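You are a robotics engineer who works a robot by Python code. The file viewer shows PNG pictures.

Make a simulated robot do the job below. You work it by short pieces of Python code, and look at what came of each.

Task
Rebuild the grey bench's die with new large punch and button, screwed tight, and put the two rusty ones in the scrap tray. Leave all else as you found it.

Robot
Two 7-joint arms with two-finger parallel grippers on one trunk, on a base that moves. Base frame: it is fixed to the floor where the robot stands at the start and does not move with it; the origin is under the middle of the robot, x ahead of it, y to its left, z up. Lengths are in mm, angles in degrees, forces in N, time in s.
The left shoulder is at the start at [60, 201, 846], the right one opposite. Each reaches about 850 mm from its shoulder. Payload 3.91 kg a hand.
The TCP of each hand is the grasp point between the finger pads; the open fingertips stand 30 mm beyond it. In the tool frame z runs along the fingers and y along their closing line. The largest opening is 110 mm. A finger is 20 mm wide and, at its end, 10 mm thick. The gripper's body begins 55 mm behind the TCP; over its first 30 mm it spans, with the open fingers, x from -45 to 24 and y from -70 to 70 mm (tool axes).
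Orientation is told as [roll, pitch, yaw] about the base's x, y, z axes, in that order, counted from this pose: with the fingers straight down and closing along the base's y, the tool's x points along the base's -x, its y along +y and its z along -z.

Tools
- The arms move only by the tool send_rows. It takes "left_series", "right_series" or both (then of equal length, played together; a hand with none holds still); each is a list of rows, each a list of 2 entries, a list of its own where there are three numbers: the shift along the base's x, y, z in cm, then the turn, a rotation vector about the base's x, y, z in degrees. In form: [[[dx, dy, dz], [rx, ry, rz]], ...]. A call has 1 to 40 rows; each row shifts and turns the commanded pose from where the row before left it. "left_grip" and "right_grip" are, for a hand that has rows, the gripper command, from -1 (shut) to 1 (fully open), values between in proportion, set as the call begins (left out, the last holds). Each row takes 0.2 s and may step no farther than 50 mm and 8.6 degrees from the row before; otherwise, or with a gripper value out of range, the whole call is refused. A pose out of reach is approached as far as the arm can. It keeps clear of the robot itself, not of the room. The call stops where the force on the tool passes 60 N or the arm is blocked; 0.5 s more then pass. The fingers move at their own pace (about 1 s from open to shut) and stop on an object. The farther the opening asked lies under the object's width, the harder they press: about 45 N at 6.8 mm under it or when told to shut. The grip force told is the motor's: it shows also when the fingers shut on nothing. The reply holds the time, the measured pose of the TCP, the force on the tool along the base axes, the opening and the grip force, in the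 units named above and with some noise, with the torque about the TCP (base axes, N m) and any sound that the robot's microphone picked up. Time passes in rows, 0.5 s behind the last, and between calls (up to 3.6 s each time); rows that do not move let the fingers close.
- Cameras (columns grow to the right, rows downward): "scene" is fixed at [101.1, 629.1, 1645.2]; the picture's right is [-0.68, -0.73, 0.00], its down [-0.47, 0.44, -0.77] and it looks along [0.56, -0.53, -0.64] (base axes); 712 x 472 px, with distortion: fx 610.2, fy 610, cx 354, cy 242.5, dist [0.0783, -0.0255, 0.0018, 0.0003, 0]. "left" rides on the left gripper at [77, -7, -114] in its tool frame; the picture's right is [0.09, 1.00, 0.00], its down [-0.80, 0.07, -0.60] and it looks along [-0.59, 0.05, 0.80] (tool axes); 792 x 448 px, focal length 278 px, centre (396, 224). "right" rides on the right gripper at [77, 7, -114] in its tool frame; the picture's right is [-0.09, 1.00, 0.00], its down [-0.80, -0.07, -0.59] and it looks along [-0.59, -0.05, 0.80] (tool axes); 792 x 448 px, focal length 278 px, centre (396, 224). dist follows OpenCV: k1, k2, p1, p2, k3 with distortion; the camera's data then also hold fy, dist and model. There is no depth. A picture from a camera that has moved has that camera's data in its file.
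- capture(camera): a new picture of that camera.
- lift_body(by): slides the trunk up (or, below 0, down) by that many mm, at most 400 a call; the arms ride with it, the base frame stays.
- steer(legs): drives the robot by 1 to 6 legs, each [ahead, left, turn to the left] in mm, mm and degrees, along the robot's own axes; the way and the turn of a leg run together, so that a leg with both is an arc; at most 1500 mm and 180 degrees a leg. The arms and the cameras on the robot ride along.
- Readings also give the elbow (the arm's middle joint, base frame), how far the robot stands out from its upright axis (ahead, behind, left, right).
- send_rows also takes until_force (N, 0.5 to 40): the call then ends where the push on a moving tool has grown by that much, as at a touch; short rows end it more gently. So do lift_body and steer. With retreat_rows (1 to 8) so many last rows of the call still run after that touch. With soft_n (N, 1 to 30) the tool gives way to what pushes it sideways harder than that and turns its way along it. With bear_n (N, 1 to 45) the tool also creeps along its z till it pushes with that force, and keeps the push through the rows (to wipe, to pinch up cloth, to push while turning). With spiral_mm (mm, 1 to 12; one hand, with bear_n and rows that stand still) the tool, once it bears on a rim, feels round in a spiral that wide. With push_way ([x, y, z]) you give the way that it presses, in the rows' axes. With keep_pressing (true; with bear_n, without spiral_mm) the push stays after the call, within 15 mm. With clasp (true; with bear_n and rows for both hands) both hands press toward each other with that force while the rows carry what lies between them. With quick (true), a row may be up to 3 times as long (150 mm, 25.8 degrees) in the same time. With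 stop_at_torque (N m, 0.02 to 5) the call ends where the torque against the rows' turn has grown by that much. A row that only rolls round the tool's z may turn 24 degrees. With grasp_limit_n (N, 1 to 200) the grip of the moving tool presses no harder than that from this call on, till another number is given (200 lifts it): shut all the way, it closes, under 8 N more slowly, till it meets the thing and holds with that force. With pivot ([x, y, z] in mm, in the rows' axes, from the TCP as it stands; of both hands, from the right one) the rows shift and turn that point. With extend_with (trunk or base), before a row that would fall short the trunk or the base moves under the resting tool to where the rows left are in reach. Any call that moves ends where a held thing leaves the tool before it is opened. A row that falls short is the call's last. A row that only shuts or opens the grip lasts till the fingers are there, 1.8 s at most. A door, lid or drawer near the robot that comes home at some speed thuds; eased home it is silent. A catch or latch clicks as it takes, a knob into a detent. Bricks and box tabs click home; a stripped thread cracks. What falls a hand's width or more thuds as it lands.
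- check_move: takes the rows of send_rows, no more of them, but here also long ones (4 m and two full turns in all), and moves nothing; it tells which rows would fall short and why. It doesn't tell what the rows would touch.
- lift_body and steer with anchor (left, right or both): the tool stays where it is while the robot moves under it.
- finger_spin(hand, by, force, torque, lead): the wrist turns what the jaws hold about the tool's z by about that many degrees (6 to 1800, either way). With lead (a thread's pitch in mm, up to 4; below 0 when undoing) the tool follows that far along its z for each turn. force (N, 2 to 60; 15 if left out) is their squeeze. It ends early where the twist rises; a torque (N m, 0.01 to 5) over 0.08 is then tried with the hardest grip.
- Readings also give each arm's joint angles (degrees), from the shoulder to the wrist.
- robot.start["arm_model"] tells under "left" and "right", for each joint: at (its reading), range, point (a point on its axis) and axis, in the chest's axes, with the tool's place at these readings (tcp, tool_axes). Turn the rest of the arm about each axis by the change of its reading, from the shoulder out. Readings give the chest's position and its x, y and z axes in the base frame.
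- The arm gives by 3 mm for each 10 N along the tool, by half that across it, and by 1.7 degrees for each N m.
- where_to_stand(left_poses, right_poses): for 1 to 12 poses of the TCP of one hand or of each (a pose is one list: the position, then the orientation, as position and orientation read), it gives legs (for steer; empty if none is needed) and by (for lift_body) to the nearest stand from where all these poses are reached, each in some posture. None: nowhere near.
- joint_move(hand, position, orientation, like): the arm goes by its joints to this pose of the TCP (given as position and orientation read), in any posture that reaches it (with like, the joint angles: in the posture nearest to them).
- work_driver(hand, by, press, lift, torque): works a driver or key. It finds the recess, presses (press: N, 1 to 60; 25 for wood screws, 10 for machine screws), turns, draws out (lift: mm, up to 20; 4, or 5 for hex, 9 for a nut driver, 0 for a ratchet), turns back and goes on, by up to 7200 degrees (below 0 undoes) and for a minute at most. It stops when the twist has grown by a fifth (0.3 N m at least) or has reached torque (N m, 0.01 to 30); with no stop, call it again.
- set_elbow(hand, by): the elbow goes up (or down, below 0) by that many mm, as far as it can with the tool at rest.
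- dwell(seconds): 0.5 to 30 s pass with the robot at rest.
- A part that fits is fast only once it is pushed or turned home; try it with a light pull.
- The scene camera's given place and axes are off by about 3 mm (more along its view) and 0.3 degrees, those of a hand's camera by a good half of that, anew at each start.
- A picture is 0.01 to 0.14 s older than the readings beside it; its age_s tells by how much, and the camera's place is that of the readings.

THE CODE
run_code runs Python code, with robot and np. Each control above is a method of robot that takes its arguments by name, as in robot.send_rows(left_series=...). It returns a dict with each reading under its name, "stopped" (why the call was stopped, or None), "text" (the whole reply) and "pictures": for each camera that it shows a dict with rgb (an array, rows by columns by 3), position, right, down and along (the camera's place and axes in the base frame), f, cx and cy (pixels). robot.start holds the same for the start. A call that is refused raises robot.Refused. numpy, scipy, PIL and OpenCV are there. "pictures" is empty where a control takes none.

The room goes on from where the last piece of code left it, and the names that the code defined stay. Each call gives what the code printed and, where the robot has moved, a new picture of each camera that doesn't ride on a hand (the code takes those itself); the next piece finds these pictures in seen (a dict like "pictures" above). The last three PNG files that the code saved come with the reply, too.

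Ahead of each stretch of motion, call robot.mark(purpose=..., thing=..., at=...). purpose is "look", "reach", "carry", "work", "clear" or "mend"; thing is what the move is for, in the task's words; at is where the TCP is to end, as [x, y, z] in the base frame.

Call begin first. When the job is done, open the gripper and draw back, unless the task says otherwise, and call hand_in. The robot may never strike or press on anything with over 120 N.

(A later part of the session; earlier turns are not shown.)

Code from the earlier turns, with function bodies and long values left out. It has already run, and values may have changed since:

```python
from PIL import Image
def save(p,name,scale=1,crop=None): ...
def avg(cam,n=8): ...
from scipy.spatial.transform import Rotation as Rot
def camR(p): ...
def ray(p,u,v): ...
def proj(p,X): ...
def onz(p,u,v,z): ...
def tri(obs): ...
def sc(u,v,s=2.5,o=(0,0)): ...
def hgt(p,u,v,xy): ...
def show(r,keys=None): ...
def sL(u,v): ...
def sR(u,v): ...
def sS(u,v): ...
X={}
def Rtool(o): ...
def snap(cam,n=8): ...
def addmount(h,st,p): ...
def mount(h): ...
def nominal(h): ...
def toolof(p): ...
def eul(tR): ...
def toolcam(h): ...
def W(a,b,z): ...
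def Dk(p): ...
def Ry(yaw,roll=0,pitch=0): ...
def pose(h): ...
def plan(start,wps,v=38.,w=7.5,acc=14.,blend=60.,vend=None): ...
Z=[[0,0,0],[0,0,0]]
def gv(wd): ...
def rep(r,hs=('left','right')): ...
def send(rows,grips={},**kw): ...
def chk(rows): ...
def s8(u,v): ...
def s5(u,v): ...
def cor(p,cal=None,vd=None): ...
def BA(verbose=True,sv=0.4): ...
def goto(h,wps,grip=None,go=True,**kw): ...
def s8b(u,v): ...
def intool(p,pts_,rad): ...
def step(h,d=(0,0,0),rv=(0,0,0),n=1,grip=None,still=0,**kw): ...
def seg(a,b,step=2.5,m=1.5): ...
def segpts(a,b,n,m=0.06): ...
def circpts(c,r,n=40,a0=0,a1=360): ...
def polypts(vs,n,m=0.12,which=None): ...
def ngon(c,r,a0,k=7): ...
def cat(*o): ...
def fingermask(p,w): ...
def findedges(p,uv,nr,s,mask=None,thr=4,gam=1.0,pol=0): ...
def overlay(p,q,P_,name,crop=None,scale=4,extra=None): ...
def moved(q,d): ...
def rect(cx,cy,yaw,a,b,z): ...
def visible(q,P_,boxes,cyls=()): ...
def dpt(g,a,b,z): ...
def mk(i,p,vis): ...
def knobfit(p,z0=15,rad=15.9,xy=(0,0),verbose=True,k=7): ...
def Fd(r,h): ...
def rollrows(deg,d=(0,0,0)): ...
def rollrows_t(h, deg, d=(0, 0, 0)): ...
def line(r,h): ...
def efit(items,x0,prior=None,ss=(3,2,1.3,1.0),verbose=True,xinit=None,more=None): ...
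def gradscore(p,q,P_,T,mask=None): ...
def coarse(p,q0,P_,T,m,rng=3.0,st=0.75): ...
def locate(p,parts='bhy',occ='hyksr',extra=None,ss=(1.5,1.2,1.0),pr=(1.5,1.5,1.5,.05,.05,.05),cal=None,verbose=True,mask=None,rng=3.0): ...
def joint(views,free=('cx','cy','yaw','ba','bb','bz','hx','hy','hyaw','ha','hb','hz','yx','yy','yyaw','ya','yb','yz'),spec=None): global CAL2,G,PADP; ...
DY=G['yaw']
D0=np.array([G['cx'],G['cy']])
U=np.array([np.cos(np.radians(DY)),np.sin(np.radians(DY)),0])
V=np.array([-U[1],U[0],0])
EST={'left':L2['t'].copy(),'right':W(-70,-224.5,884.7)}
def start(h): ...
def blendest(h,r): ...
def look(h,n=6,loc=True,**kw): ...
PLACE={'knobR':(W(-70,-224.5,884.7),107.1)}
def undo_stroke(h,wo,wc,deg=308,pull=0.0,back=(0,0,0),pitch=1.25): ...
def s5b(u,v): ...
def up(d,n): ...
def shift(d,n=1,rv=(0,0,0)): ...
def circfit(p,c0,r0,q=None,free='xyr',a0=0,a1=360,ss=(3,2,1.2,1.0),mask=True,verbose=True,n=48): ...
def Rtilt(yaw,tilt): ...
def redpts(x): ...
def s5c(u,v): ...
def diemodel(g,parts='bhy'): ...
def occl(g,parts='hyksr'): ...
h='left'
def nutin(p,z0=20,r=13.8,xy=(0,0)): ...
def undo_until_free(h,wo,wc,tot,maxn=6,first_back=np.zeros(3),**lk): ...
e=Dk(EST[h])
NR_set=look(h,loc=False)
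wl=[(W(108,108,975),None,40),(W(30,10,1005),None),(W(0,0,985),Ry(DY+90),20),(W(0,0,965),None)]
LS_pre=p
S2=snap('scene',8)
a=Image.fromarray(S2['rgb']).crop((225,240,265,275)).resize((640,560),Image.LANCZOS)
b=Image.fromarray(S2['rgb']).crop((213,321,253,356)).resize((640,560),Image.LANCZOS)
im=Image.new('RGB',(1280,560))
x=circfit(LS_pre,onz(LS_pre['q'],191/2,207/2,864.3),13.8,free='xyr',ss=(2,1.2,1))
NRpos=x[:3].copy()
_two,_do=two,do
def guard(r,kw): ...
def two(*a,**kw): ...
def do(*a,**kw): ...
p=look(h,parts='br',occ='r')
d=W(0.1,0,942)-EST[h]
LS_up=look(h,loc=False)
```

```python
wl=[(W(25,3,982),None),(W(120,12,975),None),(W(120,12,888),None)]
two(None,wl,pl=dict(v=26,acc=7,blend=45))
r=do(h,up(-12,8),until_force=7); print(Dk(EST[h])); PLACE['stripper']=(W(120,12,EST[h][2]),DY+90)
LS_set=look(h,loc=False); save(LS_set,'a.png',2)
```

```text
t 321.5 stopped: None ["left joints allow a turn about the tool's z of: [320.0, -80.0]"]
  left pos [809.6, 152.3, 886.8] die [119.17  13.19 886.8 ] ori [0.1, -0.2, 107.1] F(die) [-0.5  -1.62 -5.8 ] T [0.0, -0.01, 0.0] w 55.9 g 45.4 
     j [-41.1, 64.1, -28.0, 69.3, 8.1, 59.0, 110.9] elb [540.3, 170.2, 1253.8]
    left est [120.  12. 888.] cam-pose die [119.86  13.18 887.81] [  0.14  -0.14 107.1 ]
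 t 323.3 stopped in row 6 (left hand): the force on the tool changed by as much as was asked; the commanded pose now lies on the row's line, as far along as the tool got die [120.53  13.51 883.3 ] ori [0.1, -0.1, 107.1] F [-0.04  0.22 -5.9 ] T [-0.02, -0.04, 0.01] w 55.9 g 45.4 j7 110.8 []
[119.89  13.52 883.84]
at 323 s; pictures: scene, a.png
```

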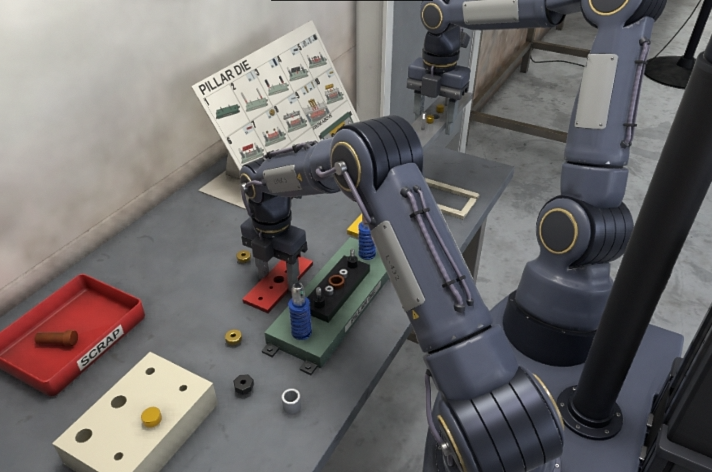

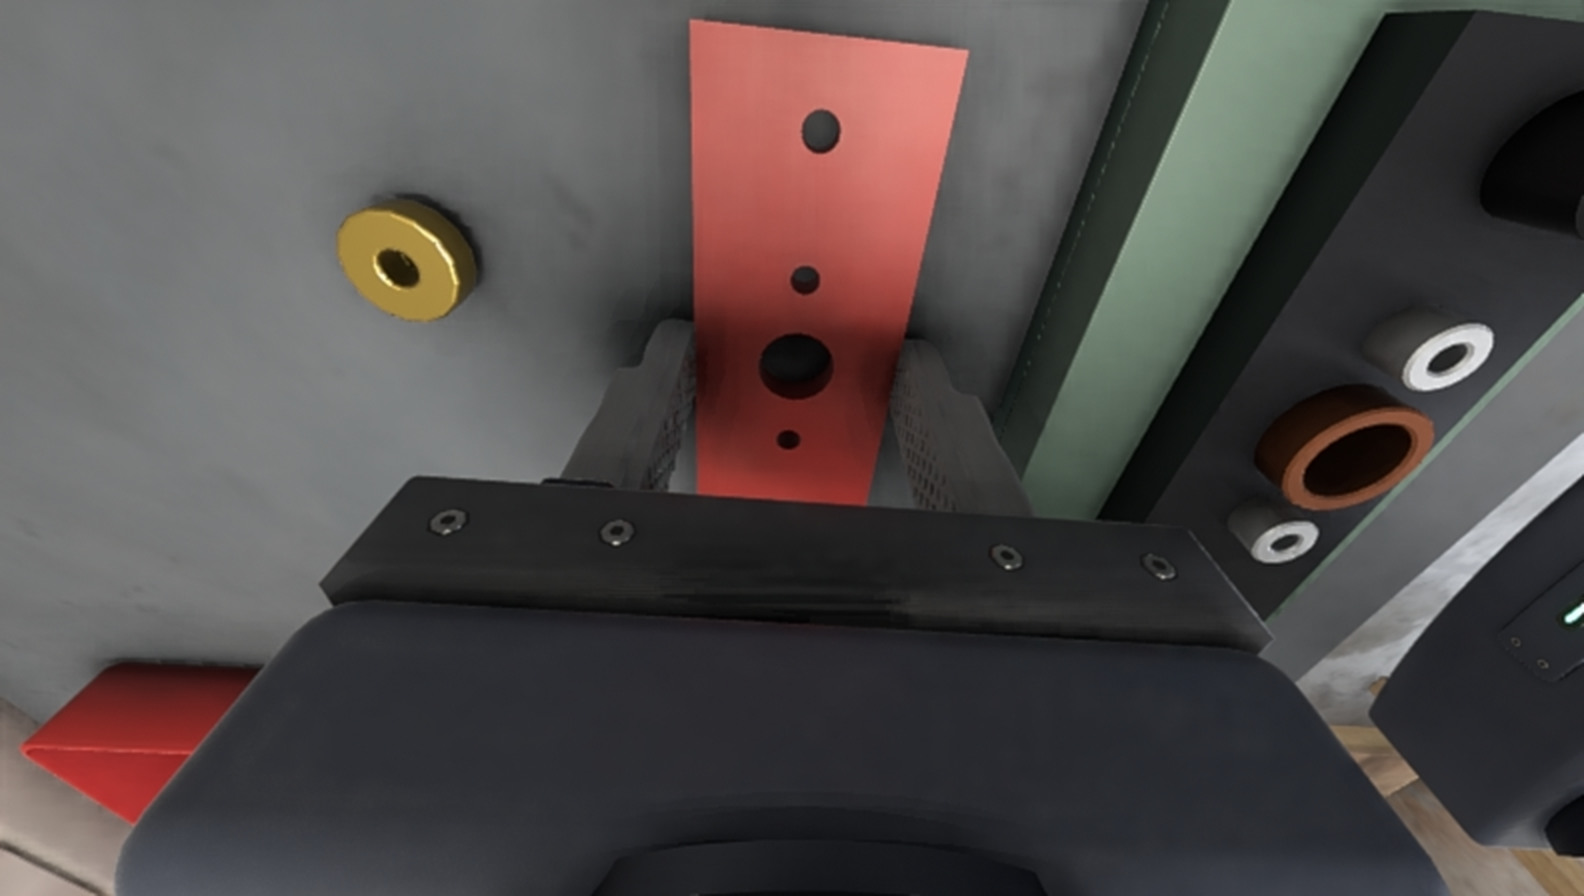

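```python
robot.mark(purpose='reach',thing="the rusty large button",at=W(0,0,926).tolist())
e=Dk(EST[h])
r=do(h,[Z]*2+up(8,1)+up(17,1),66)
wl=[(W(e[0],e[1],968),None,35),(W(0,0,975),Ry(DY+90),30),(W(0,0,950),None)]
two(None,wl,gl=42,pl=dict(v=30,acc=9))
LB_pre=look(h,parts='bd',occ='d',extra=circpts(W(0,-58,930),3.3,20)); p=LB_pre
b0=circfit(p,W(0,0,902),14); b1=circfit(p,W(0,0,902),10.4); b2=circfit(p,W(0,-25,902),7.5,ss=(2,1))
overlay(p,p['q'],np.vstack([p['used']]+[circpts(x[:3],x[3])[0] for x in(b0,b1,b2)]),'a.png',(290,0,520,250),5)
```

```text
t 324.8 None die [119.25  12.75 907.6 ] ori [0.1, -0.2, 107.1] F [-0.6   0.08 -0.7 ] T [-0.01, -0.03, 0.0] w 65.6 g 0.1 j7 111.1 []
t 327.3 stopped: None ["left joints allow a turn about the tool's z of: [340.0, -90.0]"]
  left pos [700.0, 103.8, 950.7] die [  0.16  -0.97 950.7 ] ori [-0.1, 0.0, 107.1] F(die) [ 0.19 -0.06  0.  ] T [-0.02, -0.02, 0.02] w 41.4 g 0.1 
     j [-57.0, 47.8, -30.0, 92.6, 6.4, 55.2, 119.1] elb [446.9, 156.2, 1334.6]
    left est [ -0.  -0. 950.] cam-pose die [ -0.91  -1.41 950.24] [ -0.06   0.19 107.12]
located n 125 med 0.151 d [ 1.22 -0.24  0.08  0.03 -0.06  0.06] sd [0.05 0.05 0.09] tool die [  0.19  -2.   950.32] [ -0.12   0.18 107.17]
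   est was [ -0.  -0. 950.]
circle [ -0.06   0.26 902.  ] r 14.02 n 48 med 0.12 sd [0.05 0.04 0.   0.03]
circle [ -0.18   0.34 902.  ] r 10.3 n 48 med 0.12 sd [0.04 0.04 0.   0.03]
circle [  0.   -24.84 902.  ] r 6.85 n 48 med 0.07 sd [0.03 0.03 0.   0.02]
at 327 s; pictures: scene, a.png
```

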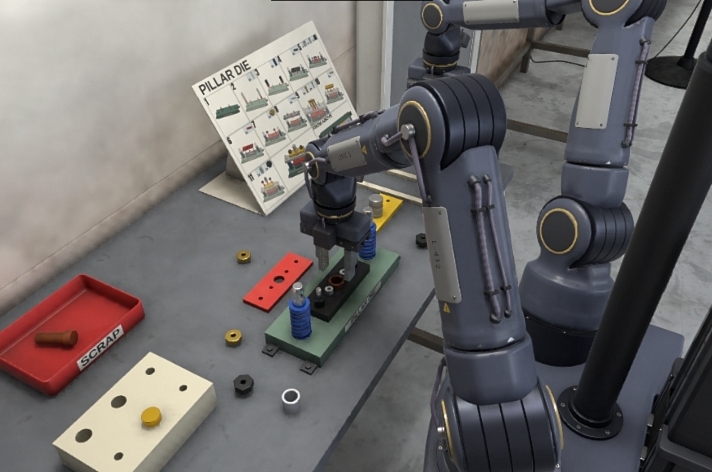

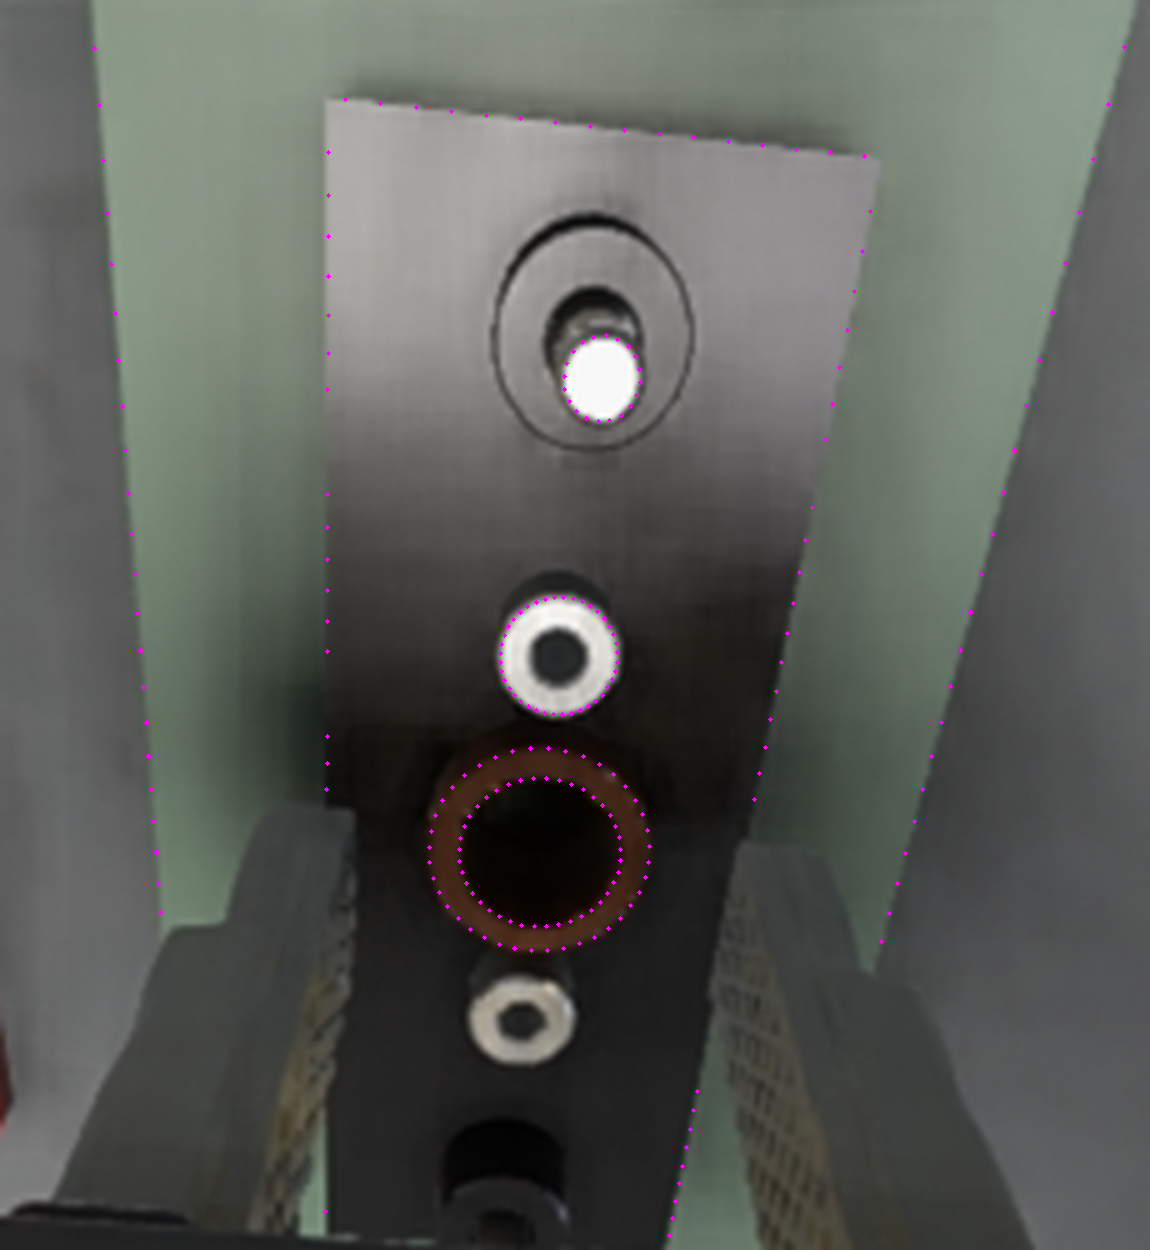

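```python
SMALLB=cat(circpts(W(0,-58,930),3.3,20),circpts(W(0,-25,902.2),6.9,20),circpts(W(0,25,902.2),6.9,20))
two(None,[(W(0,0,926),Ry(DY+90))],pl=dict(v=10,acc=6))
p=look(h,parts='bd',occ='d',extra=SMALLB)
d=W(0,0,926)-EST[h]; print(Dk(d+np.r_[D0,0]))
r=do(h,shift(d)+[Z]*3,18)
LB_grip=look(h,parts='bd',occ='d',extra=SMALLB)
robot.mark(purpose='carry',thing="the rusty large button",at=W(320,240,900).tolist())
r=do(h,up(2,1)+up(26,6)+[Z]*2,until_force=10)
LB_up=look(h,parts='bd',occ='d',extra=cat(circpts(W(0,-58,930),3.3,20),circpts(W(0,-25,902.2),6.9,20))); save(LB_up,'a.png',5,(290,0,520,250))
```

```text
t 328.7 stopped: None ["left joints allow a turn about the tool's z of: [340.0, -90.0]"]
  left pos [697.9, 105.4, 924.8] die [ -1.37   1.18 924.8 ] ori [0.0, -0.1, 107.1] F(die) [ 0.29 -0.09 -0.2 ] T [0.0, 0.01, -0.01] w 41.4 g 0.0 
     j [-55.7, 49.9, -29.3, 94.4, 7.1, 51.2, 118.2] elb [453.3, 156.9, 1326.1]
    left est [ -0.  -0. 926.] cam-pose die [  0.64   2.12 926.23] [ -0.     0.12 107.05]
located n 153 med 0.207 d [-0.24 -0.97 -1.47  0.01 -0.06  0.01] sd [0.04 0.03 0.07] tool die [  0.13   1.26 924.76] [ -0.07   0.13 107.06]
   est was [ -0.  -0. 926.]
[-0.13 -1.26  1.24]
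 t 329.6 None die [ -0.36   1.08 926.  ] ori [0.0, -0.1, 107.1] F [0.21 0.67 0.4 ] T [0.02, -0.06, -0.04] w 26.9 g 40.9 j7 118.4 []
   mean F [0.2  0.11 0.33]
located n 167 med 0.166 d [ 1.2  -0.48 -0.31 -0.03 -0.04 -0.05] sd [0.04 0.03 0.06] tool die [ -0.18   0.19 926.21] [ -0.07   0.09 107.11]
   est was [  0.   0. 926.]
 t 331.6 None die [ -1.04   0.24 952.6 ] ori [0.0, -0.1, 107.1] F [-0.95 -0.02 -0.4 ] T [0.02, -0.01, -0.03] w 26.9 g 41.1 j7 119.2 []
   mean F [ 0.35  0.28 -0.47]
located n 161 med 0.153 d [ 1.3  -1.5  -1.33  0.01 -0.06  0.01] sd [0.05 0.05 0.08] tool die [ -0.58  -1.25 954.  ] [  0.02   0.14 107.08]
   est was [ -0.18   0.19 954.21]
at 332 s; pictures: scene, a.png
```

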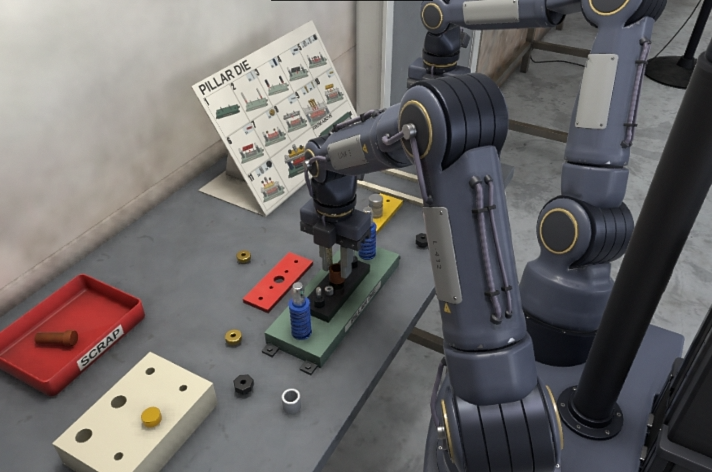

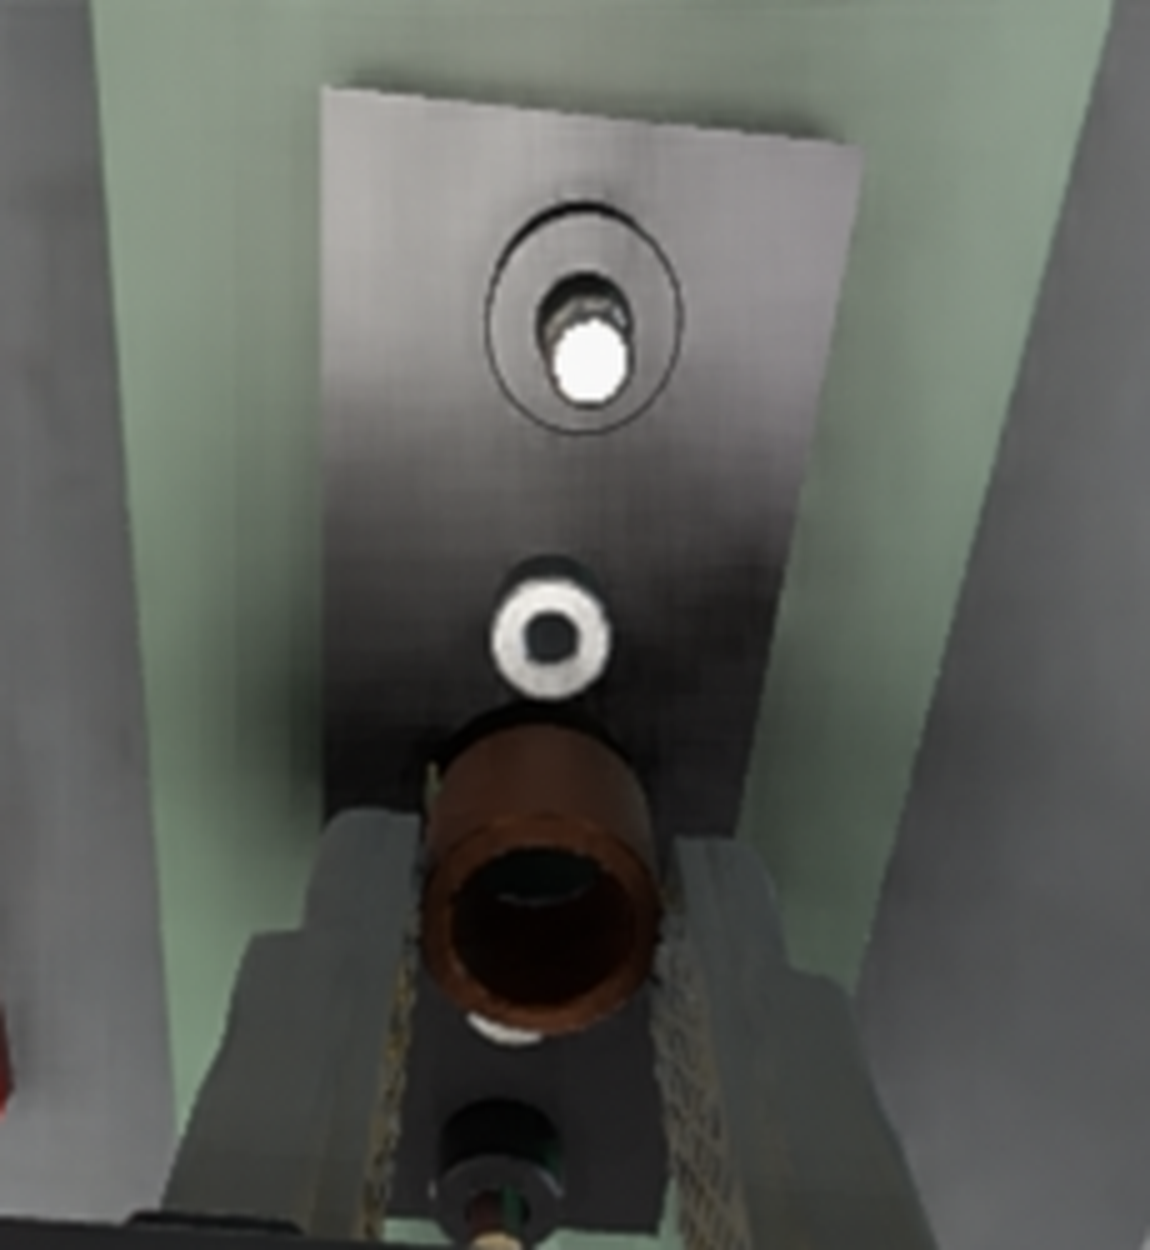

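```python
RB=Rot.from_rotvec(-V*np.radians(25)).as_matrix()@Ry(DY+90); print(RB[:,2])
wl=[(W(25,5,992),Ry(DY+90)),(W(315,235,985),RB),(W(330,240,910),None)]
two(None,wl,go=False)
two(None,wl,pl=dict(v=34,acc=9))
r=do(h,up(-12,8),until_force=2.5)
p=look(h,loc=False); save(p,'a.png',2)
```

```text
[ 0.4   0.12 -0.91]
{'left': 15}
15 rows: every row is in reach
t 335.5 stopped: None ["left joints allow a turn about the tool's z of: [280.0, -90.0]"]
  left pos [943.4, 432.7, 910.2] die [329.45 241.91 910.2 ] ori [-25.1, -0.5, 107.2] F(die) [-0.29  0.09 -1.1 ] T [0.0, 0.05, -0.04] w 26.9 g 40.7 
     j [-11.9, 67.5, -28.2, 42.8, 6.8, 47.3, 87.6] elb [576.1, 309.6, 1187.7]
    left est [330. 240. 910.] cam-pose die [328.96 242.29 910.77] [-25.1   -0.47 107.19]
 t 337.4 stopped in row 7 (left hand): the force on the tool changed by as much as was asked; the commanded pose now lies on the row's line, as far along as the tool got die [330.12 241.71 904.7 ] ori [-25.1, -0.4, 107.2] F [ 0.1  -0.35 -0.6 ] T [0.0, 0.02, 0.01] w 26.9 g 40.6 j7 87.5 []
at 337 s; pictures: scene, a.png
```

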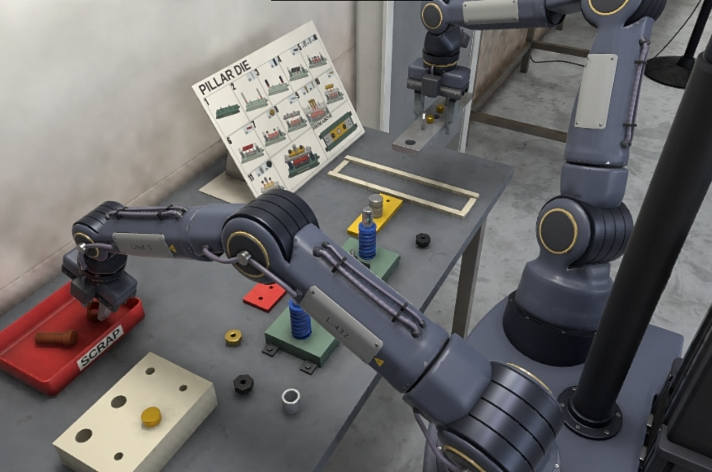

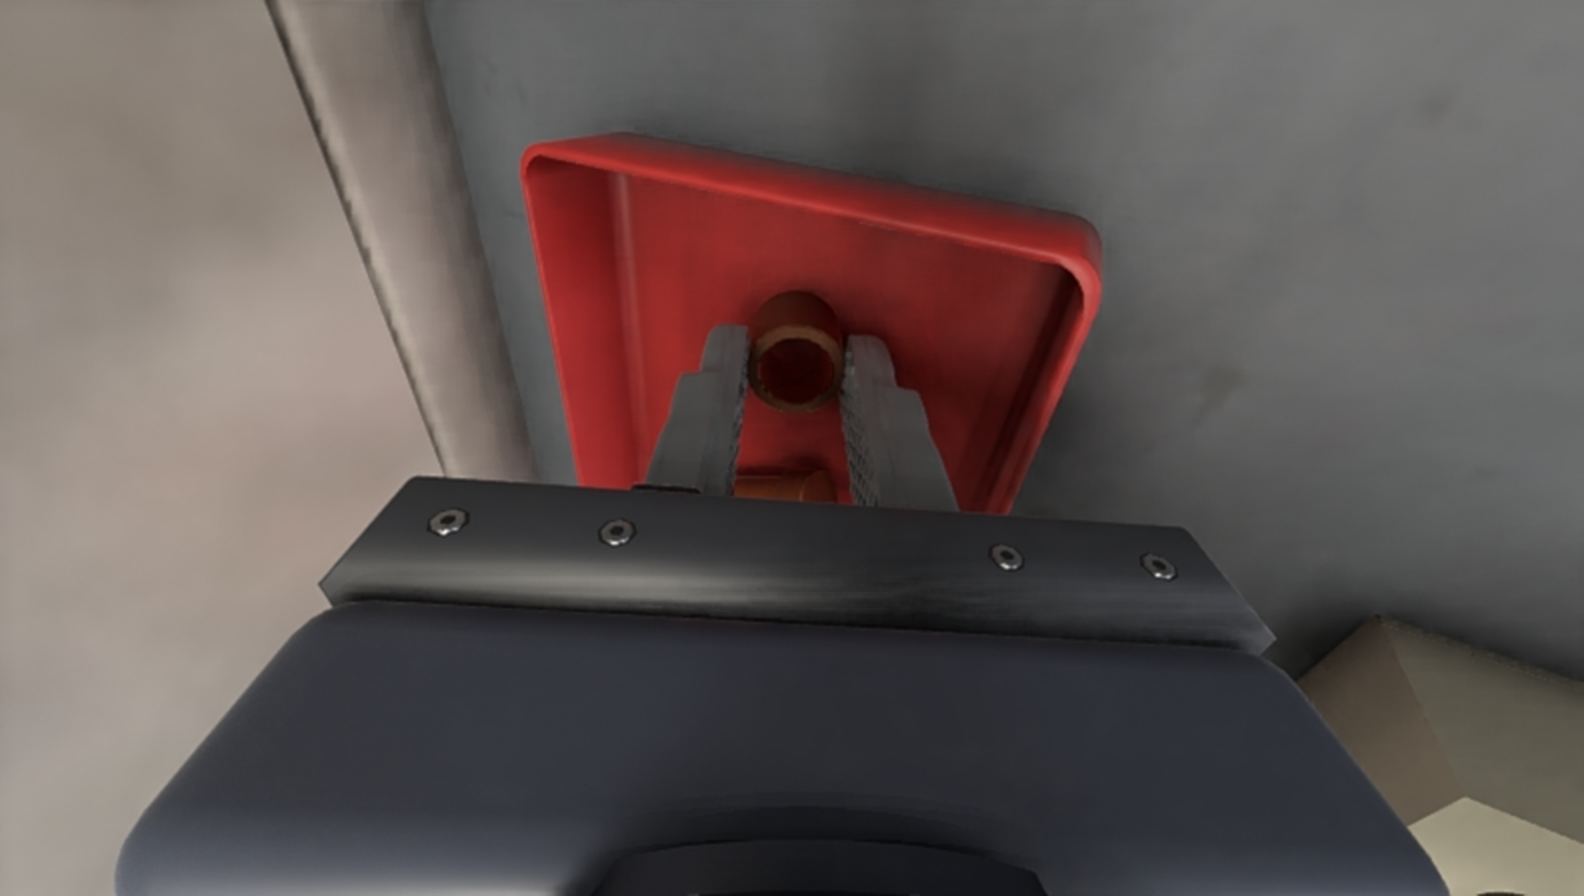

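```python
robot.mark(purpose='clear',thing="the rusty large button",at=W(320,240,930).tolist())
r=do(h,[Z]*3+shift(-12*RB[:,2])*2,48)
p=look(h,loc=False); save(p,'a.png',2)
nb=Dk(X['button']); print(nb)
robot.mark(purpose='reach',thing="the new large button",at=W(nb[0],nb[1],900).tolist())
wl=[(W(290,240,995),RB,45),(W(nb[0],nb[1]+3,1000),Ry(DY+90),55),(W(nb[0],nb[1],930),None)]
two(None,wl,gl=44,pl=dict(acc=11))
LN_pre=look(h,parts='b',occ='d'); p=LN_pre
b0=circfit(p,W(nb[0],nb[1],875.3),14,ss=(5,3,2,1)); b1=circfit(p,b0[:3],10.4,ss=(2,1))
overlay(p,p['q'],np.vstack([p['used']]+[circpts(x[:3],x[3])[0] for x in(b0,b1)]),'b.png',scale=2); save(p,'c.png',10,(350,110,450,210))
```

```text
t 339.2 None die [320.   241.47 926.9 ] ori [-25.4, -0.1, 106.9] F [-0.85 -0.05 -0.5 ] T [0.01, 0.01, 0.05] w 47.9 g 0.1 j7 87.2 []
[-53.93 229.17 873.53]
t 342.8 stopped: None ["left joints allow a turn about the tool's z of: [300.0, -140.0]"]
  left pos [582.2, 309.2, 930.5] die [-52.1  229.98 930.5 ] ori [0.2, -0.3, 106.9] F(die) [0.28 0.23 0.7 ] T [0.0, 0.02, 0.04] w 44.0 g 0.1 
     j [-41.7, 24.6, -39.7, 120.8, -7.2, 41.6, 99.2] elb [373.9, 279.0, 1370.1]
    left est [-53.93 229.17 930.  ] cam-pose die [-53.52 231.32 929.94] [  0.09  -0.31 106.87]
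located n 0 med 0.0 d [0. 0. 0. 0. 0. 0.] sd [1.5 1.5 1.5] tool die [-53.52 231.32 929.94] [  0.09  -0.31 106.87]
   est was [-53.93 229.17 930.  ]
circle [-56.34 230.15 875.3 ] r 13.86 n 48 med 0.13 sd [0.04 0.05 0.   0.03]
circle [-56.27 229.89 875.3 ] r 10.11 n 48 med 0.09 sd [0.04 0.04 0.   0.03]
at 343 s; pictures: scene, a.png, b.png, c.png
```

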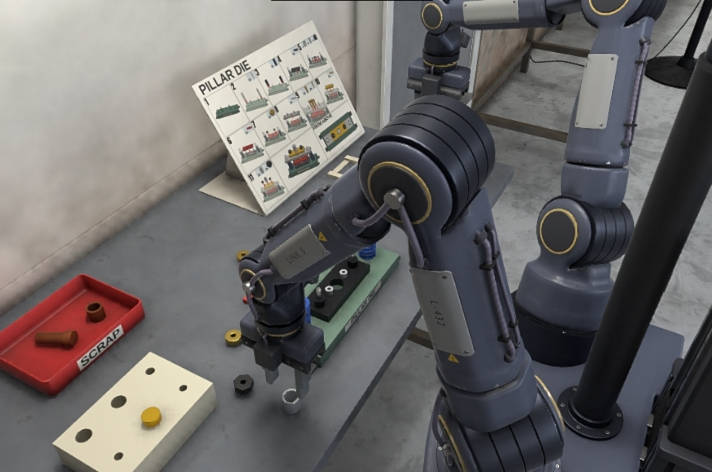

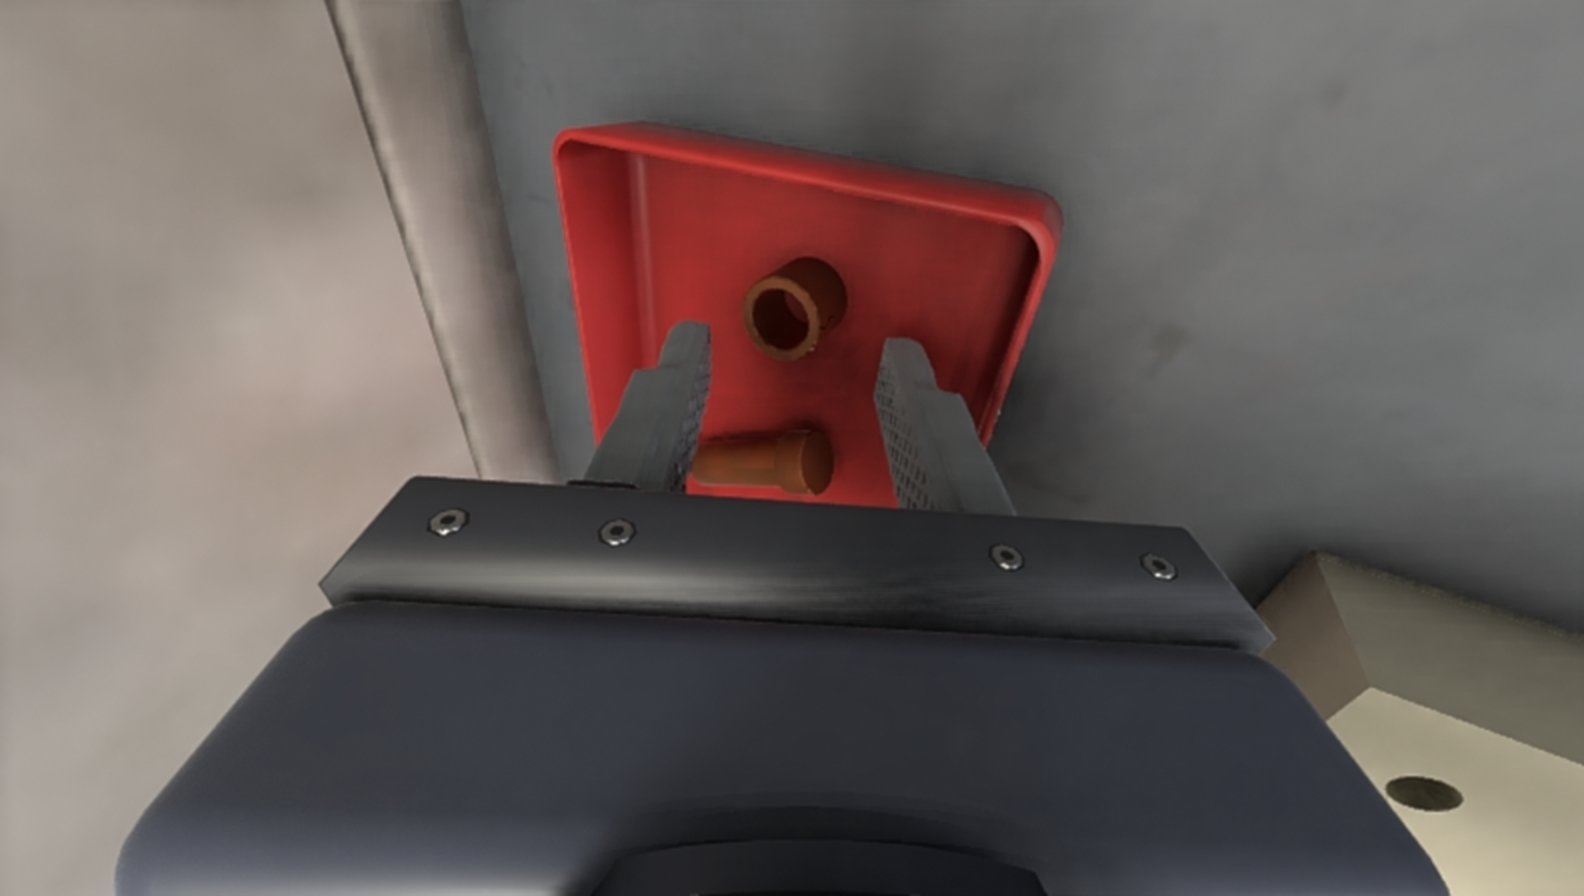

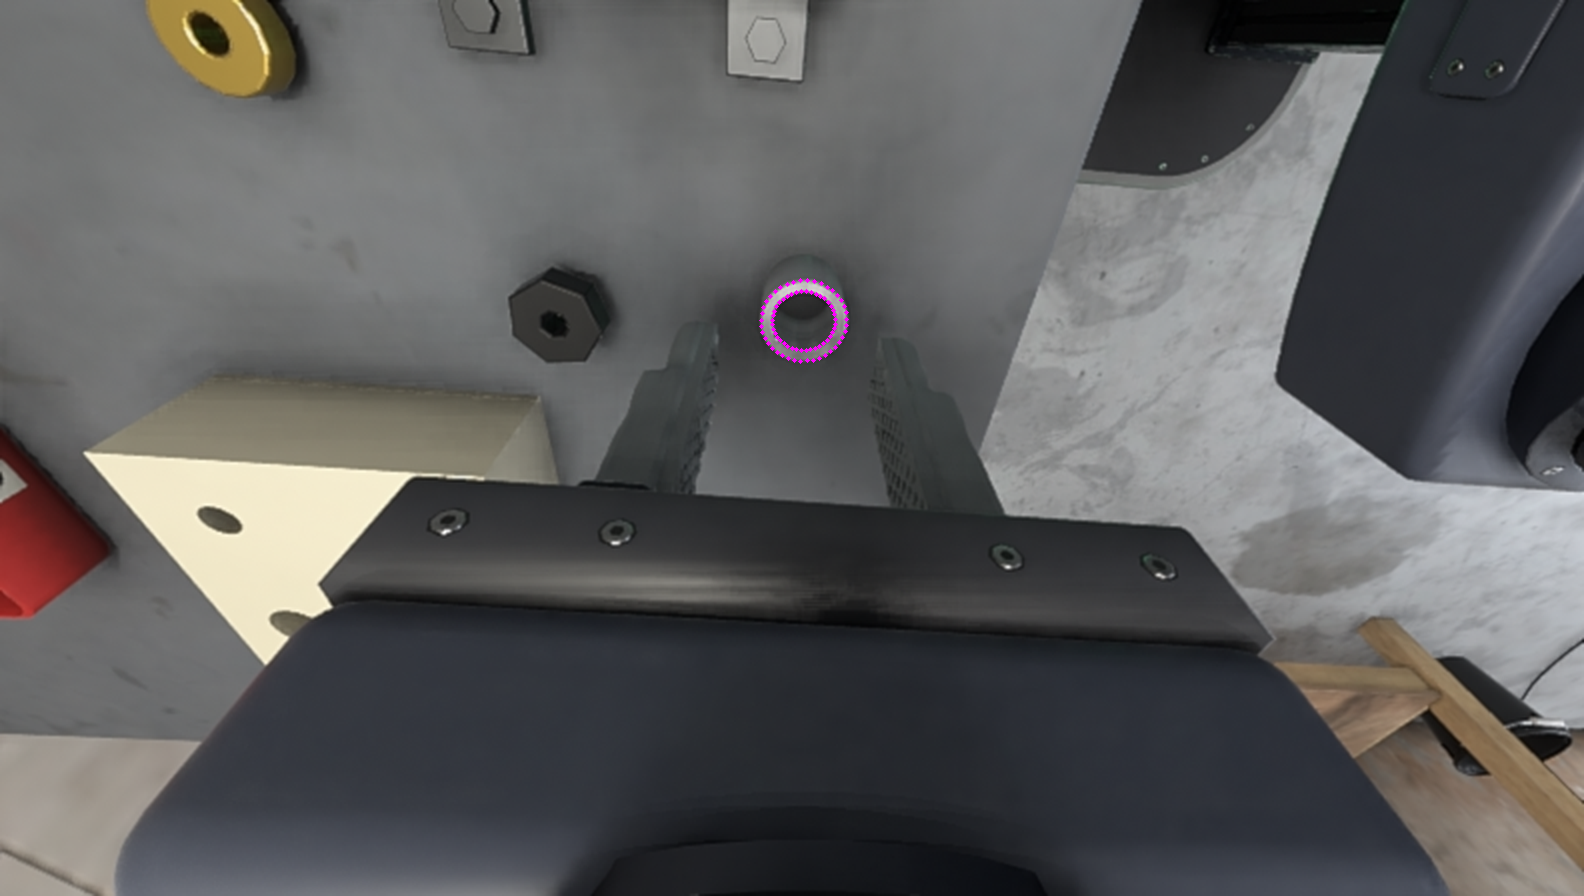

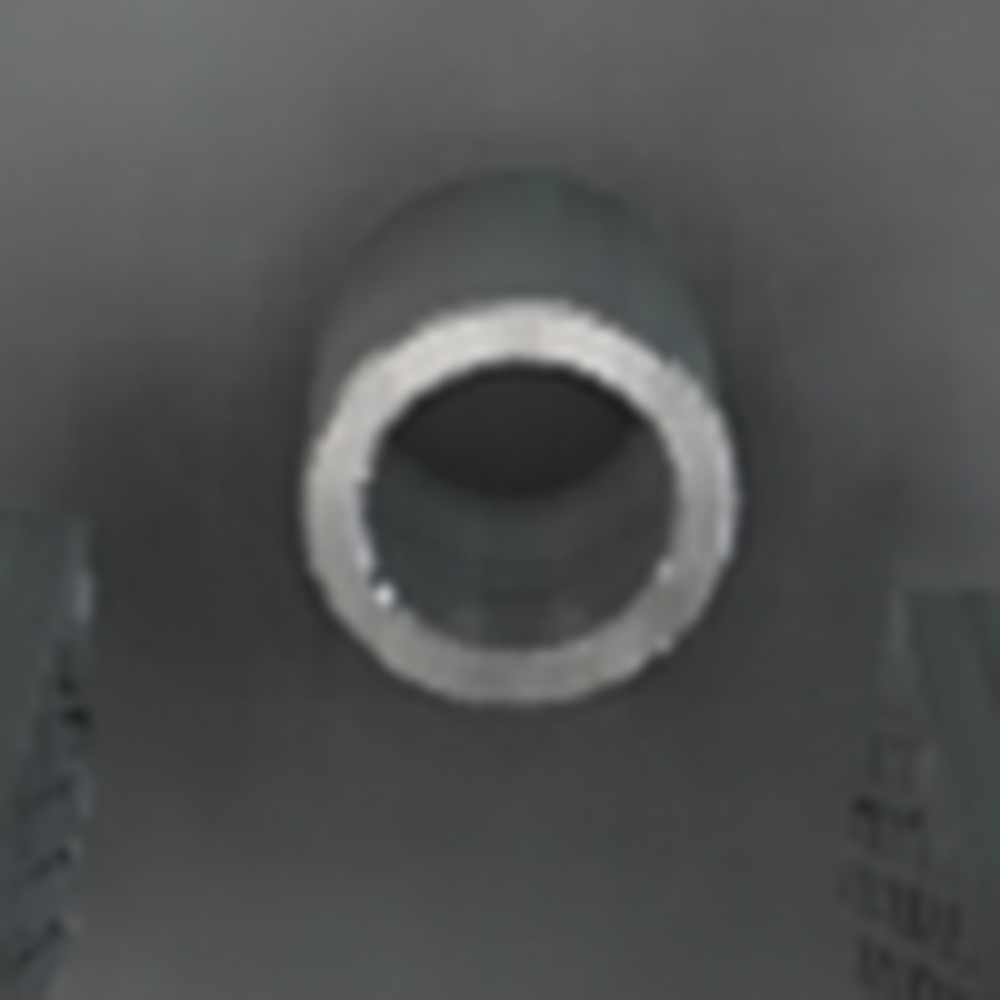

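```python
def ringin(p,z0,xy=(0,0),ro=14.0,ri=10.3,ss=(3,2,1.2,1)):
    q=cor(toolcam(p['cam']))
    return efit([(p,lambda x:(q,*cat(circpts(x[:3],ro+x[3],48),circpts(x[:3],ri-x[3],48))),fingermask(p,p['w']-1))],[*xy,z0,0],[3,3,5,0.2],ss=ss,verbose=False)
print('old',ringin(LB_pre,48,(-2,0)),ringin(LB_grip,24),ringin(LB_up,24)); xn=ringin(LN_pre,56,(1,2.8)); print('new',xn)
tgt=EST[h]+LN_pre['R']@(xn[:3]-[0,0,24.5]); print(Dk(tgt))
two(None,[(tgt,Ry(DY+90))],pl=dict(v=12,acc=6))
p=look(h,loc=False); xn=ringin(p,24.5); print(xn); overlay(p,cor(toolcam(h)),cat(circpts(xn[:3],14),circpts(xn[:3],10.3))[0],'a.png',(340,130,460,230),9)
```

```text
old [-2.37  0.39 48.18  0.01] [-0.01  0.35 24.22  0.06] [ 0.12  0.34 24.15  0.04]
new [ 0.77  2.83 56.69  0.06]
[-56.4  230.74 897.74]
t 344.0 stopped: None ["left joints allow a turn about the tool's z of: [310.0, -140.0]"]
  left pos [579.4, 305.6, 898.2] die [-55.83 227.36 898.2 ] ori [0.1, 0.0, 107.3] F(die) [ 0.2  -0.37  0.2 ] T [-0.01, -0.03, -0.02] w 44.0 g 0.1 
     j [-38.0, 29.0, -37.7, 123.0, -4.6, 34.6, 97.5] elb [402.6, 275.4, 1361.8]
    left est [-56.4  230.74 897.74] cam-pose die [-56.9  227.49 897.4 ] [  0.06   0.   107.38]
[-1.12 -0.94 24.01  0.04]
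at 344 s; pictures: scene, a.png
```

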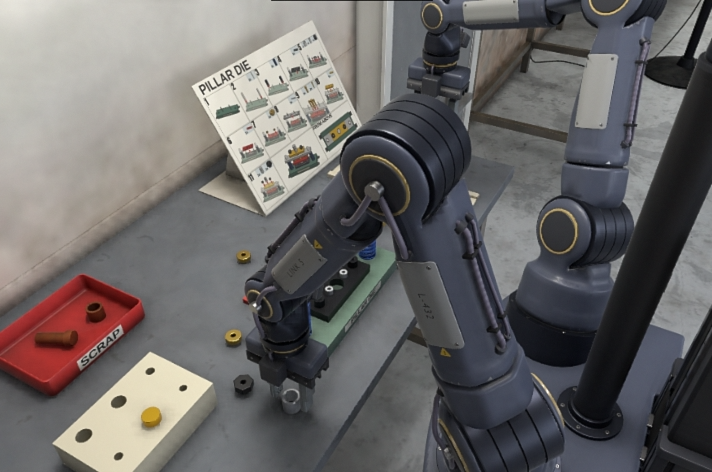

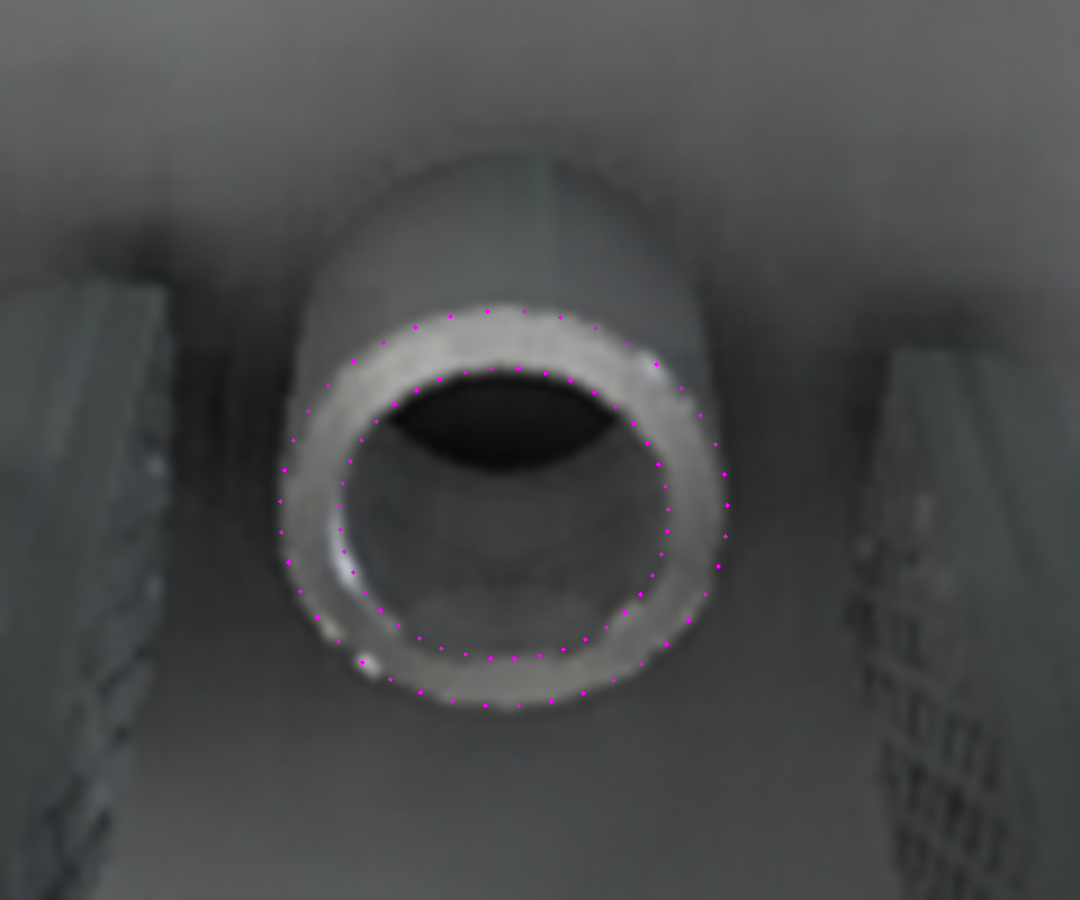

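```python
R_=pose(h)[1]
r=do(h,shift(R_@(xn[:3]-[0,0.3,24.4]))+[Z]*3,18)
p=look(h,loc=False); xn=ringin(p,24.5); print(xn)
robot.mark(purpose='carry',thing="the new large button",at=W(0,0,926.5).tolist())
e=Dk(EST[h])
wl=[(W(e[0]-2,e[1],985),None,45),(W(-72,80,995),None,45),(W(0,0,990),Ry(DY+90),22),(W(0,0,951),None)]
two(None,wl,pl=dict(v=30,acc=8))
LN_over=look(h,parts='bd',occ='d',extra=cat(circpts(W(0,-58,930),3.3,20),circpts(W(0,-25,902.2),6.9,20))); p=LN_over
xn=ringin(p,24.5); print(xn,'top',Dk(p['t']+p['R']@xn[:3]),'bottom',Dk(p['t']+p['R']@(xn[:3]+[0,0,26])))
overlay(p,p['q'],np.vstack([p['used'],circpts(W(0,0,892.2),14.2)[0]]),'a.png',(290,0,520,250),5)
```

```text
t 344.8 None die [-54.98 227.73 898.4 ] ori [0.1, 0.0, 107.3] F [ 0.4   0.29 -0.3 ] T [-0.03, -0.04, -0.03] w 26.8 g 40.9 j7 97.4 []
   mean F [0.16 0.09 0.1 ]
[-0.29  0.35 23.5   0.07]
t 348.3 stopped: None ["left joints allow a turn about the tool's z of: [340.0, -90.0]"]
  left pos [701.7, 100.6, 950.3] die [  0.85  -4.52 950.3 ] ori [0.0, 0.3, 106.8] F(die) [-0.52  0.68  5.9 ] T [-0.08, 0.03, -0.01] w 26.8 g 39.9 
     j [-55.4, 47.3, -27.5, 92.2, 4.3, 55.3, 120.6] elb [447.7, 165.9, 1332.2]
    left est [ -0.   0. 951.] cam-pose die [  0.18  -2.39 949.86] [ -0.1    0.32 106.9 ]
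located n 146 med 0.152 d [ 0.94 -1.03  1.18  0.02 -0.06 -0.02] sd [0.05 0.05 0.09] tool die [  0.78  -3.64 951.04] [ -0.16   0.32 106.88]
   est was [ -0.   0. 951.]
[-0.95  0.16 24.78  0.17] top [  0.69  -2.83 926.25] bottom [  0.77  -2.97 900.25]
at 348 s; pictures: scene, a.png
```

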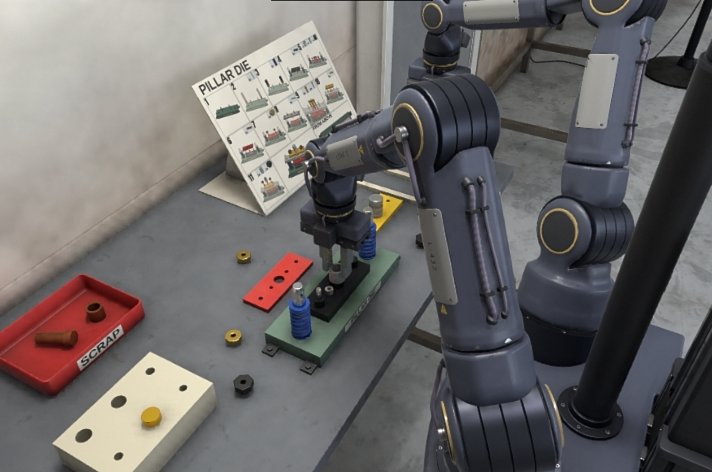

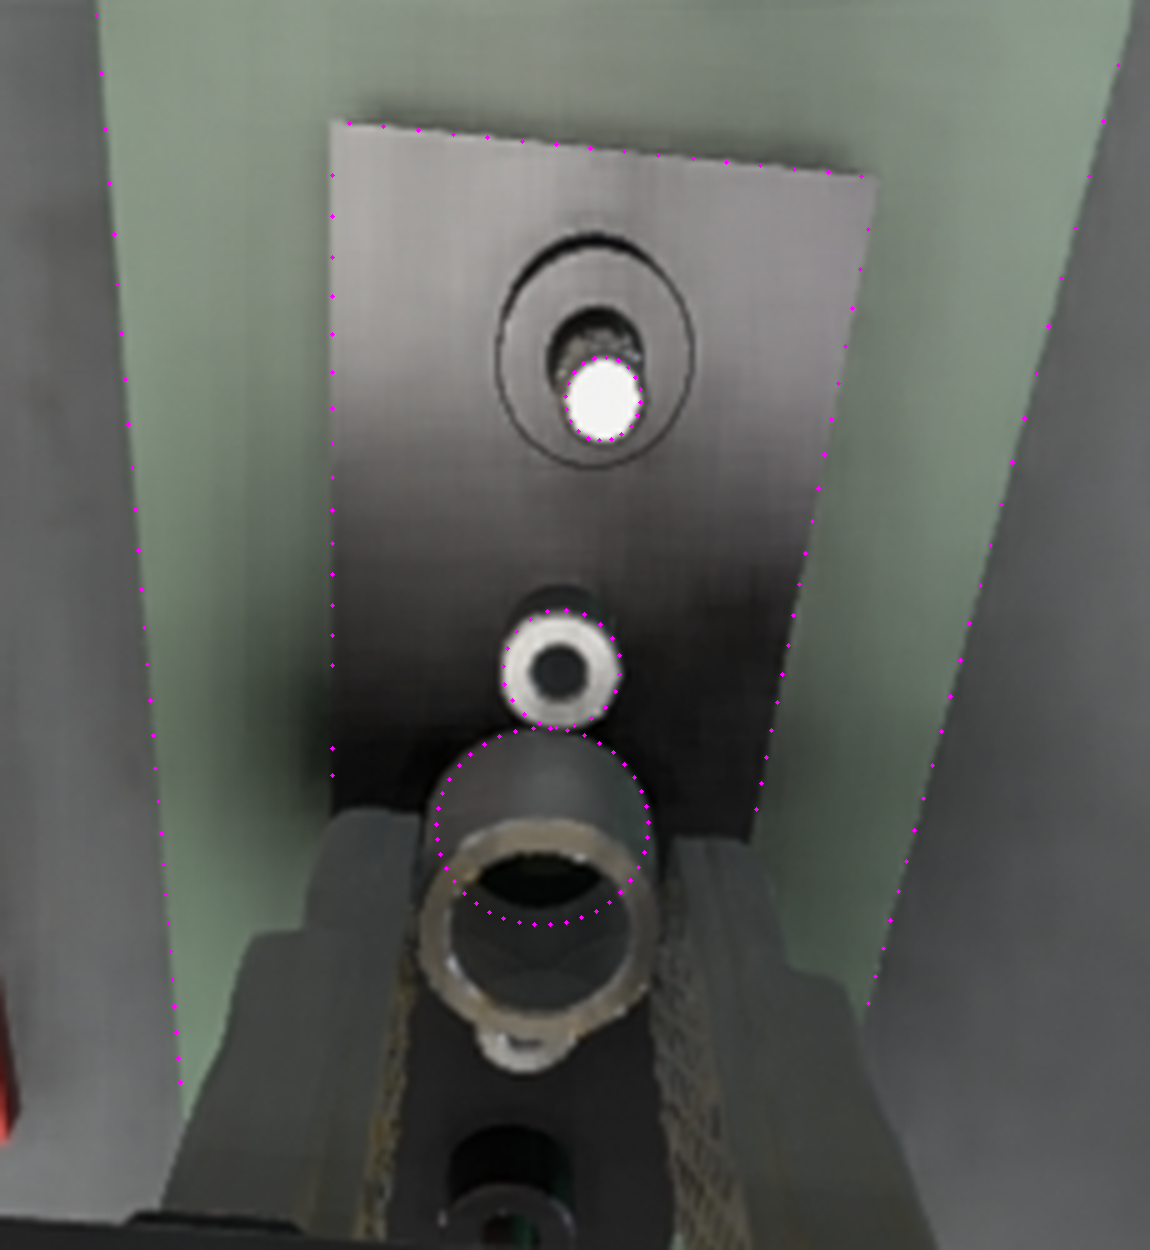

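```python
robot.mark(purpose='mend',thing="the new large button",at=W(0,-0.3,953).tolist())
r=do(h,up(3.5,1)+shift(-0.6*U+3.2*V,1))
SB2=cat(circpts(W(0,-58,930),3.3,20),circpts(W(0,-25,902.2),6.9,20))
p=look(h,parts='bd',occ='d',extra=SB2); LN_over2=p
def ringfix(p,z,**k):
    q=cor(toolcam(p['cam']))
    return efit([(p,lambda x:(q,*cat(circpts([x[0],x[1],z],14+x[2],48),circpts([x[0],x[1],z],10.3-x[2],48))),fingermask(p,p['w']-1))],[0,0,0],[3,3,0.2],ss=(2,1.2,1),verbose=False)
def botarc(p,z,r=14,xy=(0,0),a=55):
    q=cor(toolcam(p['cam']))
    return efit([(p,lambda x:(q,*circpts([x[0],x[1],z],r,24,-a,a)),None)],xy,[3,3],ss=(3,2,1.2,1),verbose=False)
print('top',ringin(p,24),ringfix(p,23.7),'bottom arc',botarc(p,49.7),' old:',ringfix(LB_up,24.2),botarc(LB_up,50.2))
overlay(p,p['q'],np.vstack([p['used'],circpts(W(0,0,892.2),14.2)[0]]),'a.png',(290,0,520,250),5)
```

```text
t 349.1 None die [ -0.46   1.11 954.4 ] ori [-0.1, 0.1, 106.7] F [-0.33  0.62  0.2 ] T [0.04, 0.0, -0.02] w 26.8 g 39.9 j7 120.5 []
located n 161 med 0.137 d [ 1.29 -0.44  0.01 -0.01 -0.04 -0.01] sd [0.05 0.04 0.08] tool die [ -0.2    0.19 953.07] [ -0.12   0.19 106.88]
   est was [  0.18  -0.44 954.54]
top [-0.96  0.17 24.7   0.2 ] [-0.41  0.13  0.22] bottom arc [-0.34 -0.01]  old: [0.09 0.34 0.04] [-0.18  0.05]
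at 349 s; pictures: scene, a.png
```

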